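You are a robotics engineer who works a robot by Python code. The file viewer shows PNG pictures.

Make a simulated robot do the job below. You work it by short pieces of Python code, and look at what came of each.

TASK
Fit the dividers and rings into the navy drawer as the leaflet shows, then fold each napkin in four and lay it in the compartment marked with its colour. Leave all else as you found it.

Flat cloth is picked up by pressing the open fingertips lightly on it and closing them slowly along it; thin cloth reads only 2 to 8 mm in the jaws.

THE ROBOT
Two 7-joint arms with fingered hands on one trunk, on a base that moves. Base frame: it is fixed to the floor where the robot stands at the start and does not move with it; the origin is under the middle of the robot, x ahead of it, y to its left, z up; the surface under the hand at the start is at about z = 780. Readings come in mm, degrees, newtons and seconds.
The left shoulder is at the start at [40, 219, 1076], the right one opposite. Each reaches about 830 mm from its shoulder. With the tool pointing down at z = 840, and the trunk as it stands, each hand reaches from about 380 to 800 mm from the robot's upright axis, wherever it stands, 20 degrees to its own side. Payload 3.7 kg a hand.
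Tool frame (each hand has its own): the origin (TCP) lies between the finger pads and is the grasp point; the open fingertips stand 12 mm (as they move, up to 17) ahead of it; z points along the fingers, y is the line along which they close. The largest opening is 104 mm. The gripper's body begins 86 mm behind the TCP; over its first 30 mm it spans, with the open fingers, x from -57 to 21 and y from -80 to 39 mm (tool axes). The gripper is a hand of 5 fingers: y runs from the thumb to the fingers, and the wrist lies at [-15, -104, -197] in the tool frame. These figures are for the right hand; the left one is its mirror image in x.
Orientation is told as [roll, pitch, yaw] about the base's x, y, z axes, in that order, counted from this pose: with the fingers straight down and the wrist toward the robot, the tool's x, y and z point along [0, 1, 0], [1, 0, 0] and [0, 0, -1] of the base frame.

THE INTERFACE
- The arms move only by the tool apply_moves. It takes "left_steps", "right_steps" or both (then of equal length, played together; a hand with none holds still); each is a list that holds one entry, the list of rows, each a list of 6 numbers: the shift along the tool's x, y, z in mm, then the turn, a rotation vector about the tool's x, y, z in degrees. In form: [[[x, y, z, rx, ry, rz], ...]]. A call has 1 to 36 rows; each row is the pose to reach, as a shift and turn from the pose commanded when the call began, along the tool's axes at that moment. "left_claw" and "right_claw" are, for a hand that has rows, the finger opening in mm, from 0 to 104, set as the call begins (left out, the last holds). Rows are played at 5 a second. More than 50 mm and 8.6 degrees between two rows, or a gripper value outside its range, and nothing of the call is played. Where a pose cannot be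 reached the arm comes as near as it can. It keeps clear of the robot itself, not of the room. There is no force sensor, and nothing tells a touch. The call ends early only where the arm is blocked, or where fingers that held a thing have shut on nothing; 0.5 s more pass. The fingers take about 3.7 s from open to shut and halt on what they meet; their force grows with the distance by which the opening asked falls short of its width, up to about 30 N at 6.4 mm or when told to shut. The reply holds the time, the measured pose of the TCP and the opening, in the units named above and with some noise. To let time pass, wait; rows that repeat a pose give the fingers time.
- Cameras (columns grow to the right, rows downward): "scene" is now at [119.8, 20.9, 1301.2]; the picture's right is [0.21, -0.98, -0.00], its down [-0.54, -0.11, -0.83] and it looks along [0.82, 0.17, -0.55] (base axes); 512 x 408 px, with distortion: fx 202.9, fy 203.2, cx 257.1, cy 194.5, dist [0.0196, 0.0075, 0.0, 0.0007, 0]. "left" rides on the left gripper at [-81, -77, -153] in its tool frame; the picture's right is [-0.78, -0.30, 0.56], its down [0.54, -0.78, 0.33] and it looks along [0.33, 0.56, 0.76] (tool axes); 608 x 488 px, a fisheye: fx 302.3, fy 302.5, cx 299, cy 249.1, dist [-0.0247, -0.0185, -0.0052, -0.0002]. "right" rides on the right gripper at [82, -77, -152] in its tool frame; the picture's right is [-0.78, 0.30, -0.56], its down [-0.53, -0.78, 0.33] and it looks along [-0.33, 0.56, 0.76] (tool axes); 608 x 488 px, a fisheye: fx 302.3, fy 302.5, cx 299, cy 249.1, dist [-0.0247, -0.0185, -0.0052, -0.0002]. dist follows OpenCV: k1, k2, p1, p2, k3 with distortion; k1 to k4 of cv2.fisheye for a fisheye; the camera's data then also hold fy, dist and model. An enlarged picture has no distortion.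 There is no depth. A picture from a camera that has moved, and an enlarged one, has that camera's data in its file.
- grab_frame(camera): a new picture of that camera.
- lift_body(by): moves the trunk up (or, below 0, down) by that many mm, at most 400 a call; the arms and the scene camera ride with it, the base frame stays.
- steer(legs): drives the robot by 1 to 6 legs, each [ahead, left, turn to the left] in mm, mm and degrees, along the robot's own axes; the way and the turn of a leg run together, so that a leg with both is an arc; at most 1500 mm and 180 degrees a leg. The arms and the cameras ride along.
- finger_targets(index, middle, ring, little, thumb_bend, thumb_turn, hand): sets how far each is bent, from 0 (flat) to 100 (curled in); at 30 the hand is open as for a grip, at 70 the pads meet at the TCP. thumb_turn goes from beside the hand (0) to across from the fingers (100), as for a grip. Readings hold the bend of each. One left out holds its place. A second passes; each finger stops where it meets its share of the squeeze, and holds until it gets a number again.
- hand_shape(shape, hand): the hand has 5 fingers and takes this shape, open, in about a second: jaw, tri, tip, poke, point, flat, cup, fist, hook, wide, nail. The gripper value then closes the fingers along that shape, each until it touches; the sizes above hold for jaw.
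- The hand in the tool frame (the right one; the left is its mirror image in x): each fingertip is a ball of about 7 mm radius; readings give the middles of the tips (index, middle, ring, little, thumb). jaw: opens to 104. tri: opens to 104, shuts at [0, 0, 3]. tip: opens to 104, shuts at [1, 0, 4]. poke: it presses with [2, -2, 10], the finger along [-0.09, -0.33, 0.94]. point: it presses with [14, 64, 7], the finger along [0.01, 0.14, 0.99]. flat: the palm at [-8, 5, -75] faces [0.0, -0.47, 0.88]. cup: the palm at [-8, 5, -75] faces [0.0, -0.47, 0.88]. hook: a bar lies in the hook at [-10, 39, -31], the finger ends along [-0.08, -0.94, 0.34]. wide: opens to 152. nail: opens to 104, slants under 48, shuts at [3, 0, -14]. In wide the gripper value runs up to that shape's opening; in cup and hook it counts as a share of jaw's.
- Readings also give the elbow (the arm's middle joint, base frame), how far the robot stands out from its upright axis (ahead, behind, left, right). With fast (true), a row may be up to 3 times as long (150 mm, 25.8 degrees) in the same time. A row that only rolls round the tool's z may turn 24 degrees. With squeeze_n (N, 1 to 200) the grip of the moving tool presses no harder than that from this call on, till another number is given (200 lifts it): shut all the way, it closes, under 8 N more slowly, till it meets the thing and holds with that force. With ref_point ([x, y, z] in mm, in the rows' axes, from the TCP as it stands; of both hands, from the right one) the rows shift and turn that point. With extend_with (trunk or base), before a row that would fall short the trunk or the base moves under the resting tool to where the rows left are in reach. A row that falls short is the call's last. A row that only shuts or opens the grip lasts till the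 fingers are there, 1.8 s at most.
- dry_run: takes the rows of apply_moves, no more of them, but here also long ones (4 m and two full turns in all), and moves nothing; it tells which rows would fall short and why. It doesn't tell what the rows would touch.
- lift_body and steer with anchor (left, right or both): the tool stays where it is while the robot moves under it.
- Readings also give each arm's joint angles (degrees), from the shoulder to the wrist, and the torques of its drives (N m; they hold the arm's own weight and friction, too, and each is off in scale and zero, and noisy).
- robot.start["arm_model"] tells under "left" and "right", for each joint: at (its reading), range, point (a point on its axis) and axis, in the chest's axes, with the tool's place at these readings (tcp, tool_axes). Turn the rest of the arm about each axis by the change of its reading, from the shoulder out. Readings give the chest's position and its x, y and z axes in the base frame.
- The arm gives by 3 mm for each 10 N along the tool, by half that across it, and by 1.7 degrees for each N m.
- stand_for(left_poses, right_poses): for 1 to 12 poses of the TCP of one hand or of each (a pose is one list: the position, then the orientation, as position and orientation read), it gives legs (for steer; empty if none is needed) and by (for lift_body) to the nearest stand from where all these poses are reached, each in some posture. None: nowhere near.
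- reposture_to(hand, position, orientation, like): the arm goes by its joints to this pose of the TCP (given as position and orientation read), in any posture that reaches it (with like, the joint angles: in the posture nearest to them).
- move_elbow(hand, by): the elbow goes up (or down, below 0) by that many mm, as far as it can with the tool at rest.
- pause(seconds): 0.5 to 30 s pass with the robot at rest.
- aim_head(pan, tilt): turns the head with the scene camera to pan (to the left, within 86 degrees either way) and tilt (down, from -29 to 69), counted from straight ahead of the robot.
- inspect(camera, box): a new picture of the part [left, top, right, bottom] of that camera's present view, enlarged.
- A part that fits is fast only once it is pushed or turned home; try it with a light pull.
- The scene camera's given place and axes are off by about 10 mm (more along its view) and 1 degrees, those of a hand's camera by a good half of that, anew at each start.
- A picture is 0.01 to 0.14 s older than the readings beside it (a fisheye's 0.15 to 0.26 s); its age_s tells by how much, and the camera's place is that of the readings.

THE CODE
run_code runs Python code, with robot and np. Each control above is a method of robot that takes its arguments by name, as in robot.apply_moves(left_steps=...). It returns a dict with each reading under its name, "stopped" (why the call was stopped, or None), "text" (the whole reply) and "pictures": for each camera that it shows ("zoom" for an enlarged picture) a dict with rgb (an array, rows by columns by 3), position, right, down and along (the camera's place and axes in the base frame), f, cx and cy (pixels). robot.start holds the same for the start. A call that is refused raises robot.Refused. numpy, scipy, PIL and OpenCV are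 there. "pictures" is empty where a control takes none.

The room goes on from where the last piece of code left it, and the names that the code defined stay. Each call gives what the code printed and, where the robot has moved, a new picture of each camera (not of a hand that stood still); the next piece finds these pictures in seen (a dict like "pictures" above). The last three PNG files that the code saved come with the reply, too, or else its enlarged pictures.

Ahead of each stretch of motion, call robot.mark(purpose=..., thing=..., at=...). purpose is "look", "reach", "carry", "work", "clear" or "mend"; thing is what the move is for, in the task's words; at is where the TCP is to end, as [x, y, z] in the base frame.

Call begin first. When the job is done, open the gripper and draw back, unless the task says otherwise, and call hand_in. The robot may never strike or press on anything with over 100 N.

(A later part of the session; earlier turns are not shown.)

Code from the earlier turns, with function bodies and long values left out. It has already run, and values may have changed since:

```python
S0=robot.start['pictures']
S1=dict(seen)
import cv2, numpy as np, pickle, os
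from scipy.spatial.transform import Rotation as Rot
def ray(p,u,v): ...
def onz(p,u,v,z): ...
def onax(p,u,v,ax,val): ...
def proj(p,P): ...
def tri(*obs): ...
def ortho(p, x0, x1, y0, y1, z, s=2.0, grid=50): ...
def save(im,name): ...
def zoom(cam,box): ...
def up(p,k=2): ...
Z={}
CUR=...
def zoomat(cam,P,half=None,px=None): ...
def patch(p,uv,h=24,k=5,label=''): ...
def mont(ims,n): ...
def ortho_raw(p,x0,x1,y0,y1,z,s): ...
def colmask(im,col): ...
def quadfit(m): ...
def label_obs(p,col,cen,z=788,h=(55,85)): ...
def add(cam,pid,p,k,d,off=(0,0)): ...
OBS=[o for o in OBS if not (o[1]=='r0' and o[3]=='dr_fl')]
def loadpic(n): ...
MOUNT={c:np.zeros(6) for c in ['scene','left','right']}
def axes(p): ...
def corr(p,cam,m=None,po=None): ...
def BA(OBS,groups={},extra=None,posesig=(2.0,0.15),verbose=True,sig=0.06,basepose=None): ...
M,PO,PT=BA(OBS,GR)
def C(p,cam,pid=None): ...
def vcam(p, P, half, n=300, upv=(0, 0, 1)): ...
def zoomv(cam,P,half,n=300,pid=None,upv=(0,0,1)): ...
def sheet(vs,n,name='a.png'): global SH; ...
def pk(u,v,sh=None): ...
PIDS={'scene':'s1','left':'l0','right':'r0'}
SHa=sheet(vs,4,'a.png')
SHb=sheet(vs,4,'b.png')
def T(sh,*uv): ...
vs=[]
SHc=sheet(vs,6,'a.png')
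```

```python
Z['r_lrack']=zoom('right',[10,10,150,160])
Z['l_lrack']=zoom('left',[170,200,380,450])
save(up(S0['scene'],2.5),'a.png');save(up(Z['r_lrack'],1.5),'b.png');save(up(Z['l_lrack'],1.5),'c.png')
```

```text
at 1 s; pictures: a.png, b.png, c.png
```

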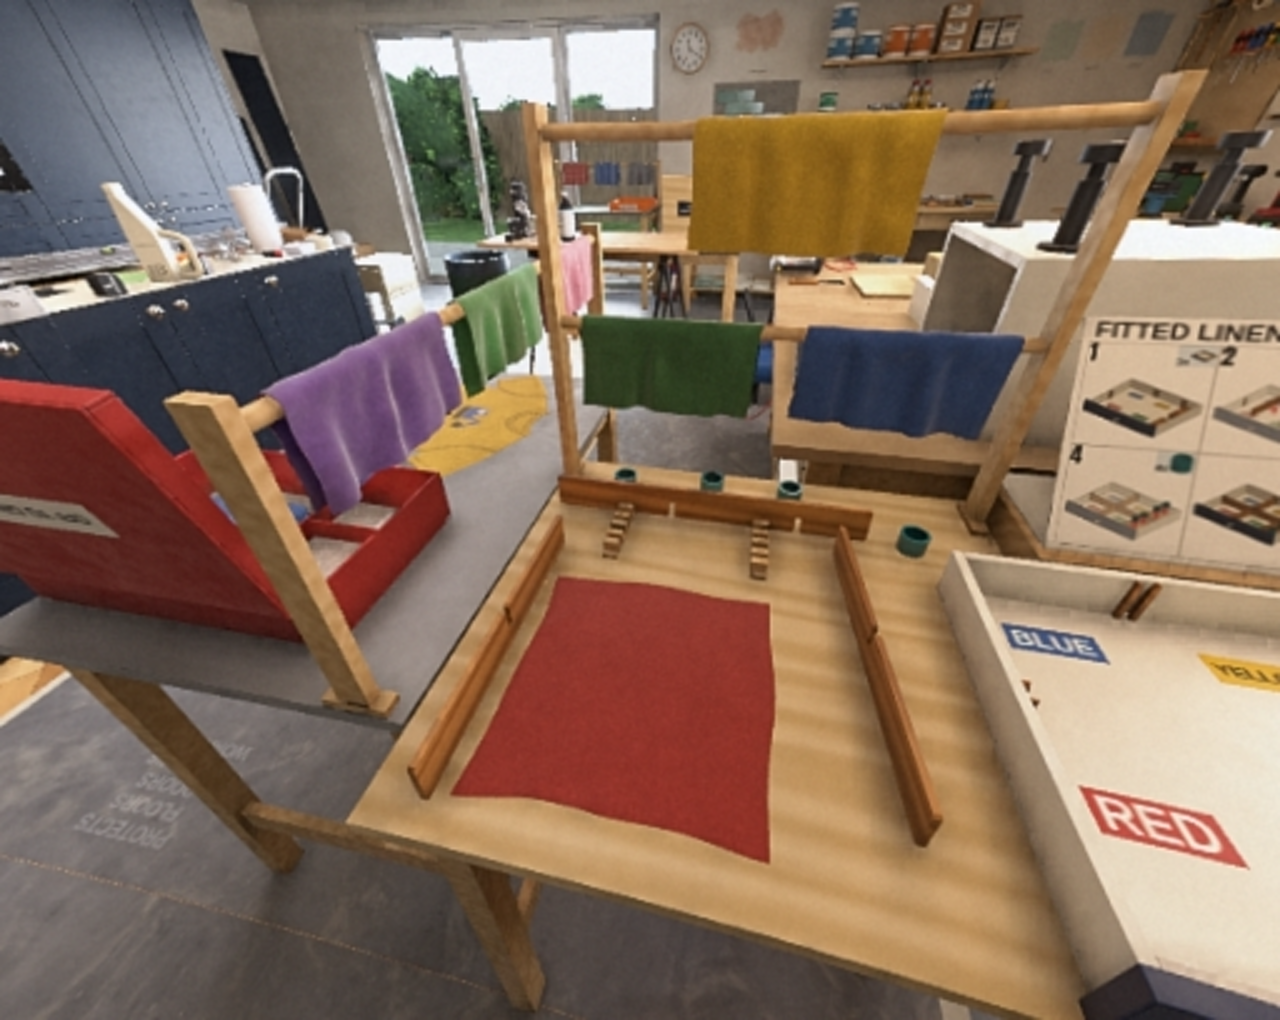

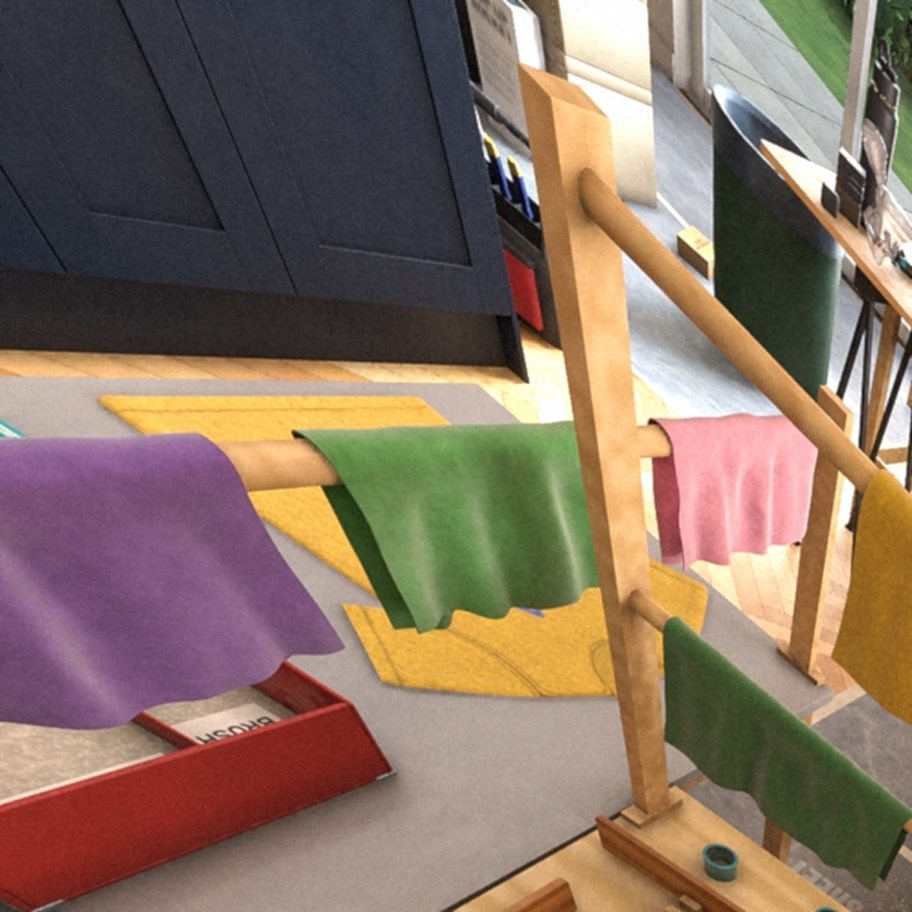

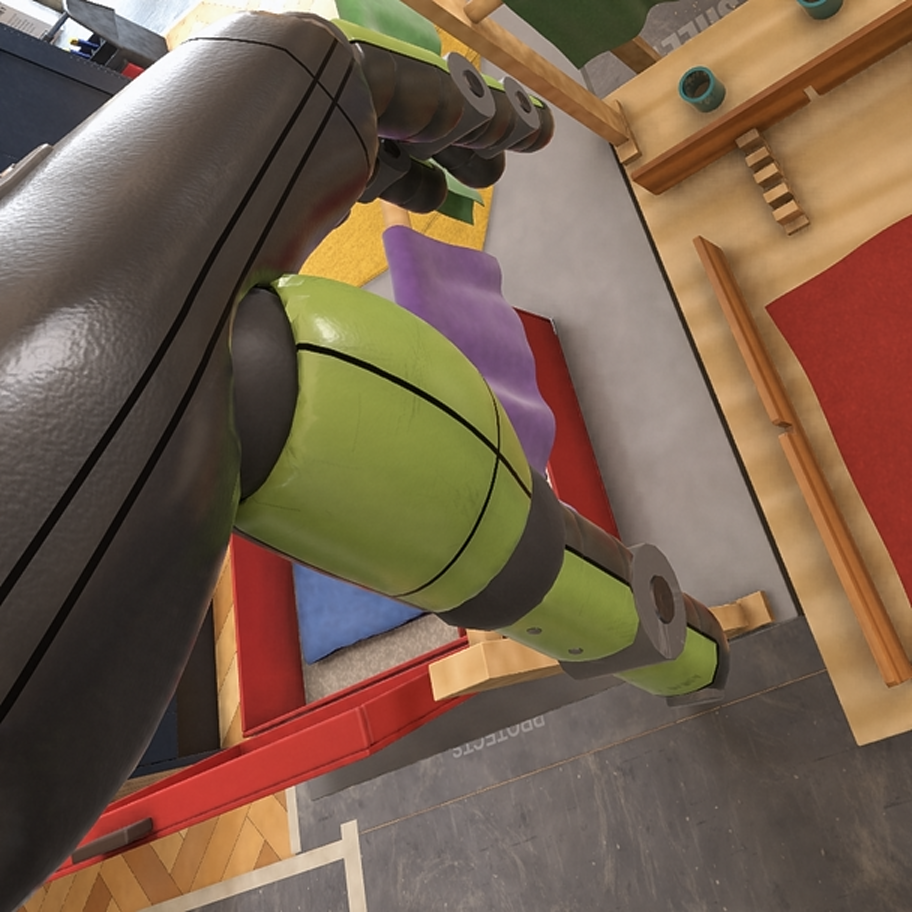

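```python
s0=C(S0['scene'],'scene','s0');ll=C(Z['l_lrack'],'left','l0');rl=C(Z['r_lrack'],'right','r0');sr=C(Z['s_rack'],'scene','s1');lr=C(Z['l_rack'],'left','l0');rr_=C(Z['r_rack'],'right','r0')
def o(p,u,v,k): return (p,(u+.5)/k-.5,(v+.5)/k-.5)
print('post top near-left',tri(o(s0,166,398,2.5),o(ll,437,702,1.5)))
print('post top near-right',tri(o(s0,211,406,2.5),o(ll,492,686,1.5)))
print('purple far top',tri(o(s0,437,313,2.5),o(ll,392,229,1.5),o(rl,205,437,1.5)))
print('purple far bot',tri(o(s0,463,399,2.5),o(ll,497,258,1.5),o(rl,345,650,1.5)))
print('back rack L post top',tri(o(s0,537,103,2.5),o(rl,565,95,1.5)))
print('low rail L',tri(o(s0,566,323,2.5),o(rl,637,603,1.5)))
print('low rail R',tri(o(sr,920,406,2),o(lr,702,378,1.5),o(rr_,812,868,1.5)))
print('up rail R',tri(o(sr,893,102,2),o(s0,1153,113,2.5)), onax(*o(sr,893,102,2),0,870))
print('up rail L',tri(o(s0,546,131,2.5),o(rl,590,188,1.5)))
print('y top L',tri(o(sr,113,85,2),o(lr,48,553,1.5),o(rr_,440,91,1.5)))
print('y top R',tri(o(sr,630,84,2),o(lr,387,218,1.5),o(rr_,838,503,1.5)))
print('g top L',tri(o(sr,8,532,2),o(lr,78,842,1.5),o(rr_,136,305,1.5)))
print('g top R',tri(o(sr,490,459,2),o(lr,297,672,1.5),o(rr_,490,593,1.5)))
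print('b top L',tri(o(sr,579,444,2),o(lr,356,627,1.5),o(rr_,559,647,1.5)))
print('b top R',tri(o(sr,893,397,2),o(lr,667,387,1.5),o(rr_,796,845,1.5)))
print('leg floor',onz(*o(s0,535,1010,2.5),0), onz(C(S1['scene'],'scene','s1'),325,352,0))
AM=robot.start['arm_model']
def fk(h,q,full=False):
    m=AM[h];R=np.eye(3);t=np.zeros(3);pts=[];axs=[]
    for i in range(7):
        p=R@np.array(m['point'][i])+t;a=R@np.array(m['axis'][i]);a/=np.linalg.norm(a)
        pts.append(p);axs.append(a)
        Ri=Rot.from_rotvec(a*np.radians(q[i]-m['at'][i])).as_matrix()
        R=Ri@R;t=Ri@(t-p)+p
    P=R@np.array(m['tcp'])+t;A=R@np.array(m['tool_axes']).T
    return (P,A,np.array(pts),np.array(axs)) if full else (P,A)
R0=np.array([[0,1,0],[1,0,0],[0,0,-1]],float).T
def RPY(r,p,y): return Rot.from_euler('xyz',[r,p,y],degrees=True).as_matrix()@R0
def toRPY(R): return Rot.from_matrix(R@R0.T).as_euler('xyz',degrees=True)
def ik(h,P,R,q0,w=0.02):
    # P,R in chest frame
    rg=np.array(AM[h]['range']);q=np.clip(np.array(q0,float),rg[:,0]+1,rg[:,1]-1)
    for it in range(150):
        p,A,pts,axs=fk(h,q,True)
        e=np.concatenate([(P-p)/200,Rot.from_matrix(R@A.T).as_rotvec()])
        if np.linalg.norm(e)<2e-4: break
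        J=np.concatenate([np.cross(axs,p-pts).T/200,axs.T])
        act=np.ones(7)
        for k in range(3):
            Ja=J*act;dq=np.degrees(Ja.T@np.linalg.solve(Ja@Ja.T+w**2*np.eye(6),e))
            s=np.abs(dq).max()
            if s>15:dq*=15/s
            bad=((q+dq<rg[:,0]+1)|(q+dq>rg[:,1]-1))&(act>0)
            if not bad.any():break
            act[bad]=0
        q=np.clip(q+dq,rg[:,0]+1,rg[:,1]-1)
    return q,np.linalg.norm(e)
def sols(h,P,R,base=(0,0,0),cz=1078,n=40):
    Rb=Rot.from_euler('z',base[2],degrees=True).as_matrix();c=np.array([base[0],base[1],cz])
    Pc=Rb.T@(np.array(P)-c);Rc=Rb.T@R;rg=np.array(AM[h]['range']);rs=np.random.RandomState(0);out=[]
    for i in range(n):
        q,e=ik(h,Pc,Rc,rs.uniform(rg[:,0],rg[:,1]))
        if e<1e-3:
            pts=fk(h,q,True)[2];out.append((q,Rb@pts[3]+c,Rb@pts[5]+c,np.minimum(q-rg[:,0],rg[:,1]-q).min()))
    out.sort(key=lambda s:-s[3]);return out
def show(ss,n=6):
    print(len(ss),'solutions')
    for q,e,w,m in ss[:n]: print('  q',np.round(q),'elbow',np.round(e),'wrist',np.round(w),'margin',round(m))
for h,P,y in [('right',(572,-156,822),94.5),('left',(520,271,822),90),('left',(520,271,822),-90),('right',(520,271,822),90),('left',(480,100,830),0),('right',(480,-100,830),0)]:
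    print(h,P,y);show(sols(h,P,RPY(0,0,y)))
```

```text
post top near-left (array([ 378.98,  413.06, 1150.69]), [0.9, 0.9])
post top near-right (array([ 376.02,  375.34, 1149.63]), [1.1, 1.1])
purple far top (array([ 677.27,  389.37, 1131.83]), [3.5, 0.5, 3.0])
purple far bot (array([ 676.16,  376.71, 1019.56]), [1.3, 1.1, 2.4])
back rack L post top (array([ 869.82,  308.01, 1333.97]), [0.9, 0.9])
low rail L (array([ 871.64,  299.02, 1067.57]), [1.7, 1.7])
low rail R (array([ 870.79, -355.49, 1064.86]), [0.5, 2.3, 2.5])
up rail R (array([ 888.62, -364.12, 1305.33]), [0.0, 0.0]) [ 870.   -356.69 1305.19]
up rail L (array([ 872.86,  301.48, 1306.77]), [1.5, 1.5])
y top L (array([ 870.35,  106.29, 1316.16]), [1.2, 2.4, 1.3])
y top R (array([ 868.56, -163.83, 1316.95]), [0.6, 1.1, 0.8])
g top L (array([ 872.97,  267.6 , 1081.64]), [0.9, 1.9, 1.1])
g top R (array([ 873.95,   -0.28, 1078.92]), [0.5, 1.0, 0.7])
b top L (array([ 874.61,  -62.72, 1078.75]), [0.3, 1.0, 0.9])
b top R (array([ 869.28, -327.82, 1078.22]), [1.6, 1.2, 2.8])
leg floor [319.75 270.79   0.  ] [ 316.24 -578.15    0.  ]
right (572, -156, 822) 94.5
15 solutions
  q [  91.   30. -105.   55.  -44.   69.   99.] elbow [ 325. -359. 1074.] wrist [ 595. -259. 1019.] margin 42
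  q [  91.   30. -106.   55.  -43.   69.   99.] elbow [ 325. -359. 1077.] wrist [ 595. -259. 1019.] margin 41
  q [  91.   29. -106.   55.  138.  -69.  -82.] elbow [ 325. -358. 1077.] wrist [ 595. -259. 1019.] margin 26
  q [ 64.  22. -39.  55.  82. -95. -72.] elbow [ 316. -324.  958.] wrist [ 595. -259. 1019.] margin 20
  q [ 64.  21. -38.  55.  81. -96. -72.] elbow [ 315. -322.  957.] wrist [ 595. -259. 1019.] margin 19
  q [  61.   18.  -29.   55.   73. -100.  -73.] elbow [ 315. -308.  946.] wrist [ 595. -259. 1019.] margin 15
left (520, 271, 822) 90
20 solutions
  q [ 106.   28. -127.   87.  -95.   93.  -36.] elbow [ 319.  355. 1145.] wrist [ 505.  167. 1019.] margin 20
  q [  89.   34. -100.   87.   67. -109.  140.] elbow [ 313.  382. 1070.] wrist [ 505.  167. 1019.] margin 6
  q [  89.   34. -100.   87. -113.  109.  -40.] elbow [ 312.  382. 1070.] wrist [ 505.  167. 1019.] margin 6
  q [  89.   34.  -99.   87. -114.  110.  -40.] elbow [ 312.  383. 1067.] wrist [ 505.  167. 1019.] margin 5
  q [  43.  -19.   12.   87.  114.  110. -121.] elbow [258. 121. 867.] wrist [ 505.  167. 1019.] margin 4
  q [  42.  -18.   12.   87.  -65. -111.   59.] elbow [258. 123. 867.] wrist [ 505.  167. 1019.] margin 4
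left (520, 271, 822) -90
20 solutions
  q [  91.   50. -103.   70.  -48.   69.   99.] elbow [ 257.  451. 1075.] wrist [ 535.  375. 1019.] margin 44
  q [ 83.  51. -89.  70. -57.  74. 102.] elbow [ 253.  453. 1049.] wrist [ 535.  375. 1019.] margin 41
  q [ 68.  48. -62.  70. 108. -84. -73.] elbow [251. 444. 999.] wrist [ 535.  375. 1019.] margin 31
  q [ 58.  43. -42.  70. -85.  93. 109.] elbow [252. 426. 962.] wrist [ 535.  375. 1019.] margin 22
  q [ 55.  40. -34.  70.  89. -97. -71.] elbow [254. 414. 945.] wrist [ 535.  375. 1019.] margin 18
  q [ 53.  38. -30.  70.  87. -99. -71.] elbow [255. 408. 938.] wrist [ 535.  375. 1019.] margin 16
right (520, 271, 822) 90
0 solutions
left (480, 100, 830) 0
17 solutions
  q [ 105.   33. -117.  117. -127.   66.  -84.] elbow [ 308.  379. 1137.] wrist [ 376.  115. 1027.] margin 27
  q [  64.   35.  -70.  117. -142.   92. -109.] elbow [286. 387. 966.] wrist [ 376.  115. 1027.] margin 22
  q [ 56.  32. -59. 117.  32. -97.  64.] elbow [275. 372. 928.] wrist [ 376.  115. 1027.] margin 18
  q [  42.   22.  -41.  117.   20. -105.   48.] elbow [251. 323. 863.] wrist [ 376.  115. 1027.] margin 10
  q [  40.   20.  -39.  117.   18. -106.   45.] elbow [247. 315. 855.] wrist [ 376.  115. 1027.] margin 9
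  q [  47.   26.  -48.  117. -155.  102. -126.] elbow [261. 346. 887.] wrist [ 376.  115. 1027.] margin 9
right (480, -100, 830) 0
17 solutions
  q [ 105.   33. -117.  117. -127.   66.  -84.] elbow [ 308. -379. 1137.] wrist [ 376. -115. 1027.] margin 27
  q [  64.   35.  -69.  117. -142.   92. -110.] elbow [ 285. -387.  965.] wrist [ 376. -115. 1027.] margin 22
  q [ 55.  31. -58. 117.  32. -98.  63.] elbow [ 274. -370.  923.] wrist [ 376. -115. 1027.] margin 17
  q [  42.   22.  -42.  117.   20. -105.   48.] elbow [ 251. -325.  864.] wrist [ 376. -115. 1027.] margin 10
  q [  40.   20.  -39.  117.   18. -106.   45.] elbow [ 246. -314.  854.] wrist [ 376. -115. 1027.] margin 9
  q [  47.   26.  -48.  117. -155.  102. -126.] elbow [ 261. -346.  887.] wrist [ 376. -115. 1027.] margin 9
at 1 s; pictures: none, as the robot has not moved
```

```python
vs=[]
for cam in ['left','right']:
    z=zoom(cam,[400,280,608,488] if cam=='left' else [0,290,200,488]);Z[cam+'_body']=z
    vs.append(vcam(C(z,cam,PIDS[cam]),(100,0,500),550,n=700,upv=(1,0,0)))
SHd=sheet(vs,2,'a.png')
```

```text
at 1 s; pictures: a.png
```

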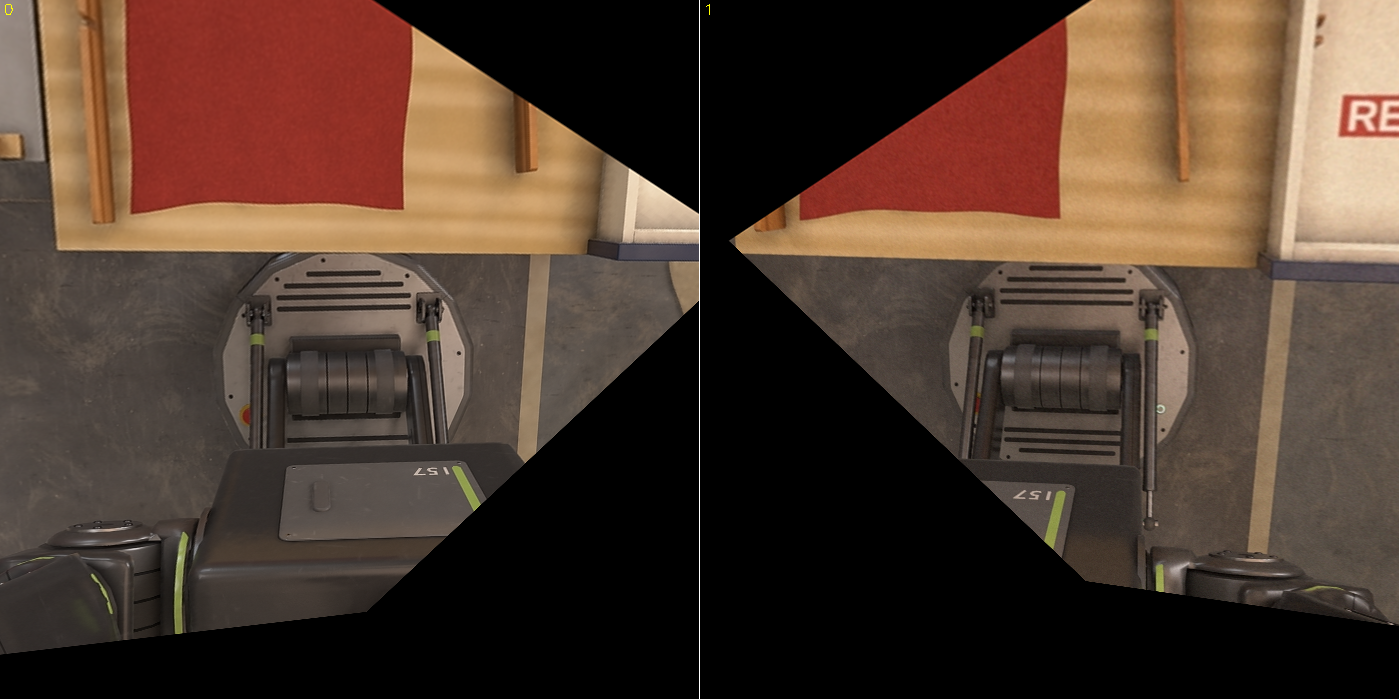

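```python
print('base front screw',T(SHd,(379,261),(1110,266)),T(SHd,(458,353),(1182,352)),T(SHd,(232,397),(956,383)))
print('chest bottom front right corner',T(SHd,(510,444),(1138,465)))
print('plate corner',T(SHd,(459,463),(1071,488)))
print('chest edge',T(SHd,(459,469),(1061,492)))
print('table edge', onz(*pk(58,249,SHd),782),onz(*pk(580,254,SHd),782),onz(*pk(1250,267,SHd),782))
def rows_to(P0,Rr0,poses):
    return [list(map(float,np.concatenate([Rr0.T@(np.array(P)-P0),np.degrees(Rot.from_matrix(Rr0.T@R).as_rotvec())]))) for P,R in poses]
st=robot.start
Pr,Rr=np.array(st['right_position']),RPY(*st['right_orientation']);Pl,Rl=np.array(st['left_position']),RPY(*st['left_orientation'])
print(robot.dry_run(right_steps=[rows_to(Pr,Rr,[((572,-156,900),RPY(0,0,94.5)),((572,-156,822),RPY(0,0,94.5))])])['text'])
print(robot.dry_run(left_steps=[rows_to(Pl,Rl,[((520,271,900),RPY(0,0,90)),((520,271,822),RPY(0,0,90))])])['text'])
print(robot.stand_for(right_poses=[[520,271,822,0,0,90]]))
print(robot.stand_for(left_poses=[[775,58,828,0,0,0]]))
```

```text
base front screw (array([200.37, -76.83, 172.99]), [10.1, 10.1]) (array([  37.12, -223.65,  246.93]), [0.9, 0.9]) (array([-40.59, 218.45, 258.51]), [3.4, 3.4])
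chest bottom front right corner (array([  99.81, -136.42,  927.39]), [2.0, 2.0])
plate corner (array([ 98.2 , -76.89, 975.85]), [0.0, 0.0])
chest edge (array([ 104.69,  -70.99, 1001.52]), [1.7, 1.7])
table edge [278.77 334.37 782.  ] [ 271.16 -249.1   782.  ] [ 271.88 -249.54  782.  ]
right hand would fall short: row 1, 2 (row 1: joint 7 at its end (1 is at the shoulder); short by 288.0 mm and 54.0 degrees; another posture of the arm reaches the last pose; with extend_with the robot looks for a place from which the rows are in reach)
right fingertips at the last pose, as now bent (base frame): [[561.0, -98.0, 818.0], [578.0, -96.0, 817.0], [595.0, -95.0, 821.0], [610.0, -95.0, 840.0], [576.0, -214.0, 819.0]]
every row is in reach
left fingertips at the last pose, as now bent (base frame): [[526.0, 329.0, 818.0], [509.0, 330.0, 817.0], [492.0, 331.0, 821.0], [477.0, 328.0, 840.0], [520.0, 212.0, 819.0]]
{'stopped': None, 'text': 'legs: [[75.0, 75.0, 0.0], [0.0, 0.0, 15.0]]\nby: 0.0', 'legs': [[75.0, 75.0, 0.0], [0.0, 0.0, 15.0]], 'by': 0.0, 'pictures': {}}
{'stopped': None, 'text': 'legs: [[150.0, -75.0, 0.0]]\nby: 0.0', 'legs': [[150.0, -75.0, 0.0]], 'by': 0.0, 'pictures': {}}
at 1 s; pictures: scene
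```

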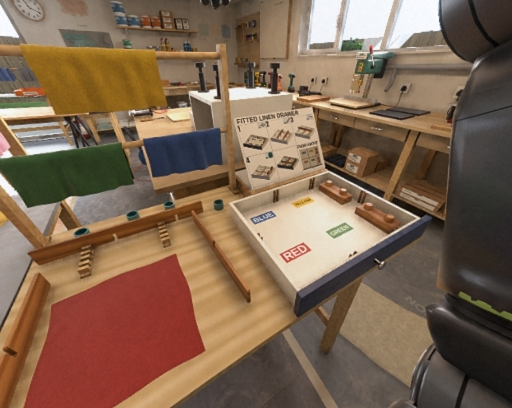

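```python
def show2(ss,n=5):
    ss=[s for s in ss if s[0][5]<0]
    ss.sort(key=lambda s:s[0][2]); 
    if not ss: print('  none');return
    for i in sorted(set(np.linspace(0,len(ss)-1,n).astype(int))):
        q,e,w,m=ss[i];print('  q',np.round(q),'elbow',np.round(e),'wrist',np.round(w),'margin',round(m))
B=(60,-290,0)
for h,P,y in [('left',(520,271,822),89.3),('left',(510,-474,830),-90.6),('right',(572,-156,822),94.5),('right',(510,-671,830),89.4),('right',(510,-474,830),89.4),('left',(775,58,830),0),('right',(490,-529,830),0),('left',(490,-529,830),0)]:
    print(h,P,y);show2(sols(h,P,RPY(0,0,y),base=B,n=60))
```

```text
left (520, 271, 822) 89.3
  q [ 119.   64. -142.   86.   68.  -78.  115.] elbow [ 238.  210. 1135.] wrist [ 504.  167. 1019.] margin 5
  q [-49. 145.  -8.  86. 100. -45. 118.] elbow [ 309.  112. 1231.] wrist [ 504.  167. 1019.] margin 2
  q [ 47.   5.  42.  86. -53. -92.  30.] elbow [341. -29. 874.] wrist [ 504.  167. 1019.] margin 23
  q [ 65.  -8.  68.  86. -76. -70.  20.] elbow [391. -95. 951.] wrist [ 504.  167. 1019.] margin 15
  q [120.   9. 144.  86. 160. -22.  84.] elbow [ 377.   -7. 1218.] wrist [ 504.  167. 1019.] margin 3
left (510, -474, 830) -90.6
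  q [ 117.  -19. -145.   70. -161.  -30.  -76.] elbow [ 371. -186. 1195.] wrist [ 526. -370. 1027.] margin 2
  q [ 109.  -11. -130.   70.  161.  -30.  -52.] elbow [ 396. -145. 1164.] wrist [ 526. -370. 1027.] margin 3
  q [ 52. -17. -39.  70.  48. -89. -36.] elbow [ 346. -174.  904.] wrist [ 526. -370. 1027.] margin 6
  q [ 50. -19. -35.  70.  43. -92. -38.] elbow [ 337. -186.  899.] wrist [ 526. -370. 1027.] margin 4
  q [ 48. -22. -31.  70.  38. -94. -41.] elbow [ 328. -198.  896.] wrist [ 526. -370. 1027.] margin 1
right (572, -156, 822) 94.5
  q [ 102.   -7. -129.   56.  163.  -44.  -67.] elbow [ 409. -457. 1129.] wrist [ 595. -259. 1019.] margin 1
  q [ 70.  -3. -62.  56.  82. -74. -45.] elbow [ 399. -473.  976.] wrist [ 595. -259. 1019.] margin 20
  q [ 59. -13. -35.  56.  56. -88. -50.] elbow [ 372. -429.  933.] wrist [ 595. -259. 1019.] margin 10
  q [ 55. -22. -16.  56.  35. -96. -58.] elbow [ 349. -386.  922.] wrist [ 595. -259. 1019.] margin 1
  q [ 54. -22. -16.  56.  35. -96. -59.] elbow [ 349. -385.  922.] wrist [ 595. -259. 1019.] margin 1
right (510, -671, 830) 89.4
  q [ 105.   66. -122.   77.  139.  -73.  -94.] elbow [ 241. -792. 1104.] wrist [ 524. -776. 1027.] margin 25
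  q [  44.   57.  -26.   77.   99. -100.  -78.] elbow [ 238. -770.  959.] wrist [ 524. -776. 1027.] margin 15
  q [ -52.  144.   -6.   77. -163.  -65. -131.] elbow [ 313. -699. 1216.] wrist [ 524. -776. 1027.] margin 1
  q [ -58.  122.   28.   77.  158.  -66. -105.] elbow [ 259. -772. 1154.] wrist [ 524. -776. 1027.] margin 6
  q [  94.   -3.  105.   77.  -85. -112. -161.] elbow [ 417. -510. 1093.] wrist [ 524. -776. 1027.] margin 3
right (510, -474, 830) 89.4
  q [ 114.   48. -133.   97.  144.  -45.  -74.] elbow [ 310. -734. 1154.] wrist [ 524. -579. 1027.] margin 14
  q [ 42.  37. -26.  97.  84. -97. -50.] elbow [ 287. -693.  897.] wrist [ 524. -579. 1027.] margin 18
  q [  39.   31.  -18.   97.   78. -104.  -51.] elbow [ 289. -666.  875.] wrist [ 524. -579. 1027.] margin 11
  q [  37.   22.   -8.   97.   69. -114.  -54.] elbow [ 293. -625.  852.] wrist [ 524. -579. 1027.] margin 1
  q [ 119.  -21.  142.   97.  -97.  -82. -152.] elbow [ 370. -404. 1206.] wrist [ 524. -579. 1027.] margin 2
left (775, 58, 830) 0
  q [  99.   26. -141.   37.  135.  -34.   -1.] elbow [ 389.   57. 1108.] wrist [ 671.   73. 1027.] margin 6
  q [ 76.  30. -61.  37.  63. -56.   4.] elbow [ 377.   73. 1019.] wrist [ 671.   73. 1027.] margin 35
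  q [ 68.  22. -25.  37.  34. -65.  -4.] elbow [382.  42. 984.] wrist [ 671.   73. 1027.] margin 35
  q [ 67.  12.   7.  37.   7. -69. -15.] elbow [392.  -0. 973.] wrist [ 671.   73. 1027.] margin 35
  q [ 78.  -2.  66.  37. -43. -63. -36.] elbow [ 412.  -64. 1016.] wrist [ 671.   73. 1027.] margin 21
right (490, -529, 830) 0
  q [ 123.   58. -141.  131.   47.  -54.   88.] elbow [ 257. -771. 1161.] wrist [ 386. -544. 1027.] margin 6
  q [ 24.  42. -18. 131.  34. -98.  38.] elbow [ 213. -717.  864.] wrist [ 386. -544. 1027.] margin 13
  q [-42. 140.  17. 131.  40. -38. 110.] elbow [ 280. -708. 1247.] wrist [ 386. -544. 1027.] margin 7
  q [  25.  -22.   22.  131.  -16. -110.  -32.] elbow [ 244. -399.  815.] wrist [ 386. -544. 1027.] margin 1
  q [-61. 120.  44. 131.  47. -56.  85.] elbow [ 254. -778. 1147.] wrist [ 386. -544. 1027.] margin 5
left (490, -529, 830) 0
  none
at 1 s; pictures: none, as the robot has not moved
```

```python
def simjoint(h,q0,q1,base,cz=1078,n=11):
    c=np.array([base[0],base[1],cz])
    for s in np.linspace(0,1,n):
        q=np.array(q0)+(np.array(q1)-np.array(q0))*s;P,A,pts,_=fk(h,q,True)
        print('   tcp',np.round(P+c),'wrist',np.round(pts[5]+c),'elbow',np.round(pts[3]+c))
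B=(20,-170,0)
for h,P,y in [('left',(480,271,822),89.3),('left',(470,150,950),60),('right',(572,-156,822),94.5),('right',(572,-156,920),94.5)]:
    print(h,P,y);ss=sols(h,P,RPY(0,0,y),base=B,n=80);show2([s for s in ss if s[0][0]>0 and s[0][2]<50],7)
```

```text
left (480, 271, 822) 89.3
  q [ 118.   54. -141.  100.   73.  -85.  133.] elbow [ 240.  298. 1156.] wrist [ 464.  167. 1019.] margin 6
  q [  63.   61.  -64.  100.   45. -113.  117.] elbow [ 213.  319. 1006.] wrist [ 464.  167. 1019.] margin 2
  q [  35.    5.   17.  100.  -45. -113.   46.] elbow [256.  84. 829.] wrist [ 464.  167. 1019.] margin 2
  q [  41.   -8.   30.  100.  -59. -101.   36.] elbow [279.  17. 848.] wrist [ 464.  167. 1019.] margin 14
  q [ 46. -15.  39. 100. -67. -93.  32.] elbow [292. -19. 870.] wrist [ 464.  167. 1019.] margin 8
  q [ 47. -16.  42. 100. -69. -90.  31.] elbow [296. -28. 878.] wrist [ 464.  167. 1019.] margin 7
  q [ 49. -18.  45. 100. -71. -88.  30.] elbow [300. -37. 887.] wrist [ 464.  167. 1019.] margin 5
left (470, 150, 950) 60
  q [ 138.   49. -136.  117.   80.  -89.  118.] elbow [ 218.  278. 1229.] wrist [ 405.   67. 1147.] margin 11
  q [ 108.   58.  -98.  117.   68. -109.  113.] elbow [ 237.  307. 1132.] wrist [ 405.   67. 1147.] margin 6
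  q [  50.  -20.   18.  117.  -65. -113.    2.] elbow [303. -52. 899.] wrist [ 405.   67. 1147.] margin 2
  q [  50.  -20.   19.  117.  -66. -112.    2.] elbow [303. -54. 900.] wrist [ 405.   67. 1147.] margin 3
  q [  51.  -21.   20.  117.  -66. -111.    1.] elbow [303. -59. 903.] wrist [ 405.   67. 1147.] margin 2
  q [  51.  -21.   20.  117.  -66. -111.    1.] elbow [303. -59. 903.] wrist [ 405.   67. 1147.] margin 2
  q [  51.  -22.   20.  117.  -67. -111.    1.] elbow [303. -61. 904.] wrist [ 405.   67. 1147.] margin 1
right (572, -156, 822) 94.5
  q [ 102.    8. -130.   58.  163.  -51.  -78.] elbow [ 372. -415. 1128.] wrist [ 595. -259. 1019.] margin 1
  q [ 68.   9. -54.  58.  84. -82. -56.] elbow [ 356. -421.  967.] wrist [ 595. -259. 1019.] margin 32
  q [ 65.   6. -47.  58.  77. -86. -57.] elbow [ 352. -410.  954.] wrist [ 595. -259. 1019.] margin 29
  q [ 62.   3. -37.  58.  68. -91. -58.] elbow [ 346. -393.  939.] wrist [ 595. -259. 1019.] margin 24
  q [ 60.   0. -32.  58.  63. -93. -59.] elbow [ 343. -381.  932.] wrist [ 595. -259. 1019.] margin 22
  q [  56.  -18.    5.   58.   23. -108.  -75.] elbow [ 320. -292.  922.] wrist [ 595. -259. 1019.] margin 5
  q [  56.  -21.   11.   58.   17. -109.  -78.] elbow [ 317. -278.  927.] wrist [ 595. -259. 1019.] margin 2
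right (572, -156, 920) 94.5
  q [ 111.    9. -127.   58.  163.  -59.  -71.] elbow [ 359. -421. 1179.] wrist [ 595. -259. 1117.] margin 1
  q [ 106.   12. -116.   58.  149.  -61.  -65.] elbow [ 364. -435. 1157.] wrist [ 595. -259. 1117.] margin 15
  q [ 77.   8. -50.  58.  86. -90. -50.] elbow [ 370. -417. 1015.] wrist [ 595. -259. 1117.] margin 25
  q [ 73.   4. -40.  58.  77. -95. -51.] elbow [ 367. -400.  997.] wrist [ 595. -259. 1117.] margin 20
  q [  70.    1.  -32.   58.   68. -100.  -52.] elbow [ 364. -382.  985.] wrist [ 595. -259. 1117.] margin 15
  q [  66.  -11.   -9.   58.   44. -111.  -60.] elbow [ 352. -327.  968.] wrist [ 595. -259. 1117.] margin 4
  q [  66.  -13.   -4.   58.   38. -113.  -62.] elbow [ 349. -314.  968.] wrist [ 595. -259. 1117.] margin 2
at 1 s; pictures: none, as the robot has not moved
```

```python
B=(30,-240,0)
def near(h,P,R,like,base,cz=1078):
    Rb=Rot.from_euler('z',base[2],degrees=True).as_matrix();c=np.array([base[0],base[1],cz])
    return ik(h,Rb.T@(np.array(P)-c),Rb.T@R,like)
qL,e=near('left',(480,230,950),RPY(0,0,89.3),[118,54,-125,100,73,-85,133],B);print(qL,e)
simjoint('left',AM['left']['at'],qL,B)
qR,e=near('right',(570,-165,950),RPY(0,0,94.5),[100,12,-100,58,130,-65,-60],B);print(qR,e)
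simjoint('right',AM['right']['at'],qR,B)
```

```text
[ 129.97   62.48 -129.55   99.14   74.03 -102.37  116.9 ] 1.7231918678555623e-05
   tcp [ 436. -110. 1415.] wrist [ 331.  -96. 1612.] elbow [ 184.  -12. 1372.]
   tcp [ 500. -163. 1427.] wrist [ 373.  -65. 1584.] elbow [ 199.   20. 1364.]
   tcp [ 545. -194. 1466.] wrist [ 411.  -35. 1548.] elbow [ 212.   52. 1351.]
   tcp [ 587. -177. 1511.] wrist [ 444.   -5. 1507.] elbow [ 223.   83. 1335.]
   tcp [ 636. -109. 1532.] wrist [ 469.   23. 1460.] elbow [ 230.  113. 1316.]
   tcp [ 685.  -10. 1498.] wrist [ 488.   48. 1409.] elbow [ 234.  141. 1295.]
   tcp [ 716.   87. 1408.] wrist [ 499.   71. 1356.] elbow [ 235.  168. 1271.]
   tcp [ 712.  162. 1282.] wrist [ 502.   90. 1302.] elbow [ 232.  193. 1246.]
   tcp [ 669.  206. 1147.] wrist [ 496.  106. 1248.] elbow [ 226.  216. 1221.]
   tcp [ 589.  226. 1031.] wrist [ 484.  118. 1196.] elbow [ 215.  236. 1195.]
   tcp [480. 230. 950.] wrist [ 464.  126. 1147.] elbow [ 201.  254. 1169.]
[101.82   5.67 -98.9   53.96 132.75 -66.48 -52.95] 0.00014359535398952115
   tcp [ 473. -446. 1376.] wrist [ 369. -460. 1574.] elbow [ 205. -552. 1348.]
   tcp [ 504. -330. 1372.] wrist [ 411. -440. 1543.] elbow [ 230. -544. 1337.]
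   tcp [ 509. -234. 1400.] wrist [ 450. -420. 1508.] elbow [ 255. -536. 1323.]
   tcp [ 521. -180. 1452.] wrist [ 484. -400. 1470.] elbow [ 277. -528. 1306.]
   tcp [ 564. -173. 1498.] wrist [ 515. -380. 1429.] elbow [ 299. -520. 1288.]
   tcp [ 642. -198. 1500.] wrist [ 540. -361. 1385.] elbow [ 318. -512. 1267.]
   tcp [ 729. -228. 1434.] wrist [ 561. -342. 1339.] elbow [ 336. -504. 1244.]
   tcp [ 785. -242. 1305.] wrist [ 577. -323. 1292.] elbow [ 351. -495. 1220.]
   tcp [ 776. -229. 1149.] wrist [ 587. -304. 1244.] elbow [ 364. -487. 1194.]
   tcp [ 695. -196. 1018.] wrist [ 593. -286. 1195.] elbow [ 374. -479. 1166.]
   tcp [ 570. -165.  950.] wrist [ 593. -268. 1147.] elbow [ 381. -471. 1138.]
at 1 s; pictures: none, as the robot has not moved
```

```python
from scipy.spatial.transform import Slerp
from scipy.ndimage import gaussian_filter1d
LAST=dict(robot.start);CMD={}
def meas(h,r=None):
    r=r or LAST;return np.array(r[h+'_position'],float),RPY(*r[h+'_orientation'])
def upd(r,reset=()):
    for k,v in r.items():
        if k!='pictures': LAST[k]=v
    for h in reset: CMD[h]=meas(h)
    for c,p in r.get('pictures',{}).items():
        if c in CUR: CUR[c]=p
    if r.get('stopped'): print('STOPPED:',r['stopped'])
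    return r
def status(hs=('left','right')):
    print('t',LAST['t'],'base',LAST['robot x, y, heading'],'chest',LAST['chest position'])
    for h in hs: print(h,LAST[h+'_position'],LAST[h+'_orientation'],'open',LAST[h+'_opening'],'q',LAST[h+'_joint angles'],'elbow',LAST[h+'_elbow'],'cmd',CMD[h][0])
def asR(R): return RPY(*R) if np.ndim(R)==1 else np.array(R)
def dense(start,wps,smooth=0.5):
    # wps: (P,R,v mm/row[,deg/row]) ; returns times (rows), positions, rotations
    Ps=[start[0]];Rs=[start[1]];ts=[0]
    for w in wps:
        P=Ps[-1] if w[0] is None else np.array(w[0],float);R=Rs[-1] if w[1] is None else asR(w[1]);v=w[2] if len(w)>2 else 40;a=w[3] if len(w)>3 else 7.5
        d=max(np.linalg.norm(P-Ps[-1])/v,np.degrees(Rot.from_matrix(Rs[-1].T@R).magnitude())/a,0.05)
        if v<0: d=-v
        Ps.append(P);Rs.append(R);ts.append(ts[-1]+d)
    pad=2*smooth;tt=np.arange(-pad,ts[-1]+pad+0.05,0.05);tc=np.clip(tt,0,ts[-1])
    P=np.stack([np.interp(tc,ts,np.array(Ps)[:,i]) for i in range(3)],1)
    Q=Slerp(ts,Rot.from_matrix(Rs))(tc).as_quat()
    for i in range(1,len(Q)):
        if Q[i]@Q[i-1]<0:Q[i]*=-1
    if smooth>0:
        P2=gaussian_filter1d(P,smooth/0.05,axis=0,mode='nearest',truncate=2);Q2=gaussian_filter1d(Q,smooth/0.05,axis=0,mode='nearest',truncate=2)
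        P2[-1]=P[-1];Q2[-1]=Q[-1];P,Q=P2,Q2
    return tt-tt[0],P,Q
def plan(paths,smooth=0.5,hold=0,sync=True,start=None):
    D={h:dense((start or CMD)[h],w,smooth) for h,w in paths.items() if w}
    n=int(np.ceil(max(d[0][-1] for d in D.values())-0.3));n=max(n,1);out={}
    for h,(t,P,Q) in D.items():
        m=n if sync else max(1,int(np.ceil(t[-1]-0.3)))
        idx=np.round(np.arange(1,m+1)/m*(len(t)-1)).astype(int)
        ps=[(P[i],Rot.from_quat(Q[i]).as_matrix()) for i in idx];out[h]=ps+[ps[-1]]*(n-m+hold)
    return out
def play(poses,claw={},dry=False,**kw):
    n=len(next(iter(poses.values())));k=int(np.ceil(n/36));cuts=np.linspace(0,n,k+1).round().astype(int);r=None
    for j in range(k):
        a={}
        for h,ps in poses.items():
            a[h+'_steps']=[rows_to(*CMD[h],ps[cuts[j]:cuts[j+1]])]
            if h in claw and j==0 and not dry: a[h+'_claw']=float(claw[h])
        if dry:
            print(robot.dry_run(**a)['text']);continue
        r=upd(robot.apply_moves(**a,**kw))
        for h,ps in poses.items():
            CMD[h]=ps[cuts[j+1]-1]
        if r['stopped']:
            for h in poses: CMD[h]=meas(h)
            print(r['text'][:600]);break
        for h in poses:
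            e=np.linalg.norm(meas(h)[0]-CMD[h][0])
            if e>6: print('NOTE',h,'off by',round(e,1), meas(h)[0]-CMD[h][0])
    return r
def move(left=None,right=None,claw={},dry=False,smooth=0.5,hold=0,sync=True,**kw):
    return play(plan({'left':left,'right':right},smooth,hold,sync),claw,dry,**kw)
def drive(x,y,hd=0,**kw):
    bx,by,bh=LAST['robot x, y, heading'];d=Rot.from_euler('z',-bh,degrees=True).apply([x-bx,y-by,0])
    return upd(robot.steer(legs=[[float(d[0]),float(d[1]),float(hd-bh)]],**kw),('left','right'))
def grab(*cams):
    for c in cams: CUR[c]=robot.grab_frame(camera=c)['pictures'][c]
def mark(p,t,at): robot.mark(purpose=p,thing=t,at=[float(round(a,1)) for a in at])
upd(robot.dry_run(left_steps=[[[0,0,0,0,0,0]]]))
for h in('left','right'):CMD[h]=meas(h)
mark('reach','long dividers',(480,271,822))
r=drive(30,-240);print(r['text'])
r=upd(robot.aim_head(pan=25,tilt=42));status()
```

```text
t: 3.7
left_position: [440.2, -106.8, 1417.3]
left_orientation: [0.1, -0.1, 0.6]
left_opening: 103.7
left_shape: jaw
left_bend: [30.0, 30.0, 30.0, 30.0, 30.0, 97.0]
left_fingertips: [[-6.6, 58.4, 2.7], [11.0, 59.3, 4.7], [27.8, 60.5, 1.5], [43.0, 57.3, -18.5], [-0.2, -59.0, 1.9]]
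left_joint angles: [160.6, 4.6, -119.1, 28.3, -52.5, 108.2, -158.6]
left_joint torques: [8.83, 2.25, 1.91, -3.53, -0.27, -0.77, 0.09]
left_elbow: [188.1, -7.8, 1373.0]
right_position: [477.5, -441.7, 1377.3]
right_orientation: [-0.1, 0.2, 0.2]
right_opening: 103.7
right_shape: jaw
right_bend: [30.0, 30.0, 30.0, 30.0, 30.0, 97.0]
right_fingertips: [[5.9, 57.8, 3.5], [-11.2, 58.3, 4.2], [-28.0, 59.4, 0.2], [-42.4, 57.3, -18.8], [-1.0, -58.8, 1.9]]
right_joint angles: [154.6, 20.6, -105.7, 44.2, -68.0, 104.8, -157.4]
right_joint torques: [9.92, -2.38, 2.63, -2.35, -0.38, -0.83, -0.12]
right_elbow: [208.8, -547.9, 1348.1]
trunk travel left (down, up): [-314.0, 158.0]
robot x, y, heading: [29.2, -236.9, 0.3]
stands out: [520.0, 390.0, 300.0, 390.0]
chest position: [33.8, -236.8, 1078.3]
chest axes: [[1.0, 0.0014, -0.0004], [-0.0014, 1.0, 0.0008], [0.0004, -0.0008, 1.0]]
head pan, tilt: [-30.1, 32.9]
t 5.3 base [29.2, -237.0, 0.3] chest [33.9, -236.3, 1078.3]
left [440.3, -106.2, 1417.1] [0.0, -0.1, 0.6] open 103.7 q [160.6, 4.6, -119.1, 28.3, -52.5, 108.2, -158.6] elbow [188.1, -7.8, 1373.0] cmd [ 440.2 -106.8 1417.3]
right [477.5, -441.1, 1377.3] [-0.2, 0.2, 0.2] open 103.7 q [154.6, 20.6, -105.7, 44.2, -68.0, 104.8, -157.4] elbow [208.8, -547.9, 1348.1] cmd [ 477.5 -441.7 1377.3]
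at 5 s; pictures: scene, right, left
```

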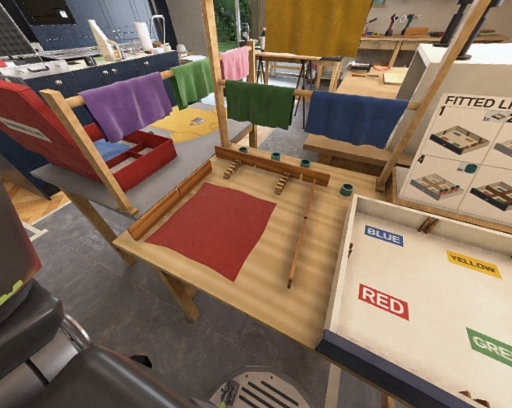

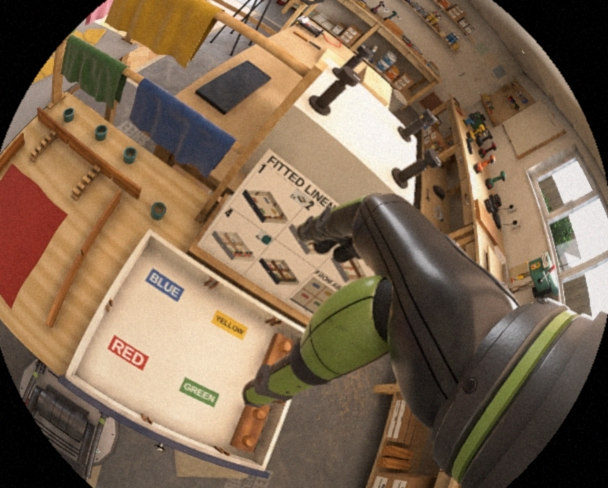

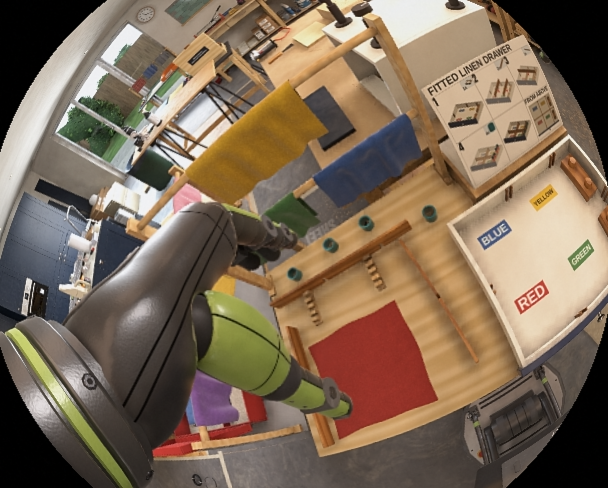

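```python
grab('scene','left','right')
def zoomraw(cam,P,half):
    p=C(CUR[cam],cam);P=np.array(P,float);H,W=p['rgb'].shape[:2]
    pts=proj(p,P+np.array(half)*np.array([[i,j,k] for i in(-1,1) for j in(-1,1) for k in (-1,1)]))
    l,t=pts.min(0);r_,b=pts.max(0);l,t,r_,b=max(0,l),max(0,t),min(W,r_),min(H,b)
    return zoom(cam,[l,t,r_,b])
LC={'red':(423,-374),'blue':(620,-376),'green':(421,-571),'yellow':(618,-573)}
def add_labels(cam,pid,cols,store=True):
    ims=[]
    for c in cols:
        try:
            z=zoomraw(cam,(*LC[c],790),(45,75,1));zc=C(z,cam)
            o_,im,P=label_obs(zc,c,LC[c],z=790,h=(40,70));ims.append(im)
            ok=abs(np.ptp(P[:,0])-39)<3 and abs(np.ptp(P[:,1])-98)<3.5
            print(pid,c,P.mean(0)-np.mean([PT[f'{c}_{k}'] for k in['fl','fr','nl','nr']],0),np.ptp(P,axis=0)[:2],ok)
            if ok and store:
                for nm,uv in o_.items(): OBS.append((cam,pid,z,nm,uv[0],uv[1]))
        except Exception as e: print(pid,c,'fail',e)
    return ims
ims=add_labels('scene','s2',['red','blue','yellow'])+add_labels('left','l1',list(LC))+add_labels('right','r1',list(LC))
NV=[];NI=[]
for cam,pid in [('scene','s2'),('left','l1'),('right','r1')]:
    for nm in ['n_fl','n_fr','n_nl','n_nr','y_bl','y_br','b_bl','b_br']:
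        try:
            z=zoomraw(cam,PT[nm],(25,25,25));v=vcam(C(z,cam),PT[nm],15,150);NV.append(v);NI.append((cam,pid,z,nm))
        except Exception as e: print(cam,nm,'x')
for v in NV: cv2.drawMarker(v['rgb'],(75,75),(0,255,255),cv2.MARKER_CROSS,8,1)
SHe=sheet(NV,8,'a.png')
z=zoom('right',[200,150,370,320]);save(vcam(C(z,'right'),(800,-600,950),250,1000)['rgb'],'b.png')
```

```text
s2 red [-3.18 -2.39 -0.01] [40.17 98.33] True
s2 blue [-3.67 -2.52  0.  ] [39.66 97.86] True
s2 yellow [-3.97 -2.93  0.  ] [39.98 98.33] True
l1 red [-2.85 -3.58 -0.01] [40.16 99.  ] True
l1 blue [-3.14 -3.45  0.  ] [39.54 98.19] True
l1 green [-3.01 -3.91 -0.  ] [40.12 98.72] True
l1 yellow [-3.43 -3.58  0.  ] [40.13 98.43] True
r1 red [-2.82 -2.98 -0.01] [40.11 98.51] True
r1 blue [-2.95 -3.31  0.  ] [39.46 97.79] True
r1 green [-3.27 -3.13 -0.  ] [39.92 98.17] True
r1 yellow [-3.44 -3.75  0.  ] [40.19 98.99] True
right n_nl x
at 5 s; pictures: a.png, b.png
```

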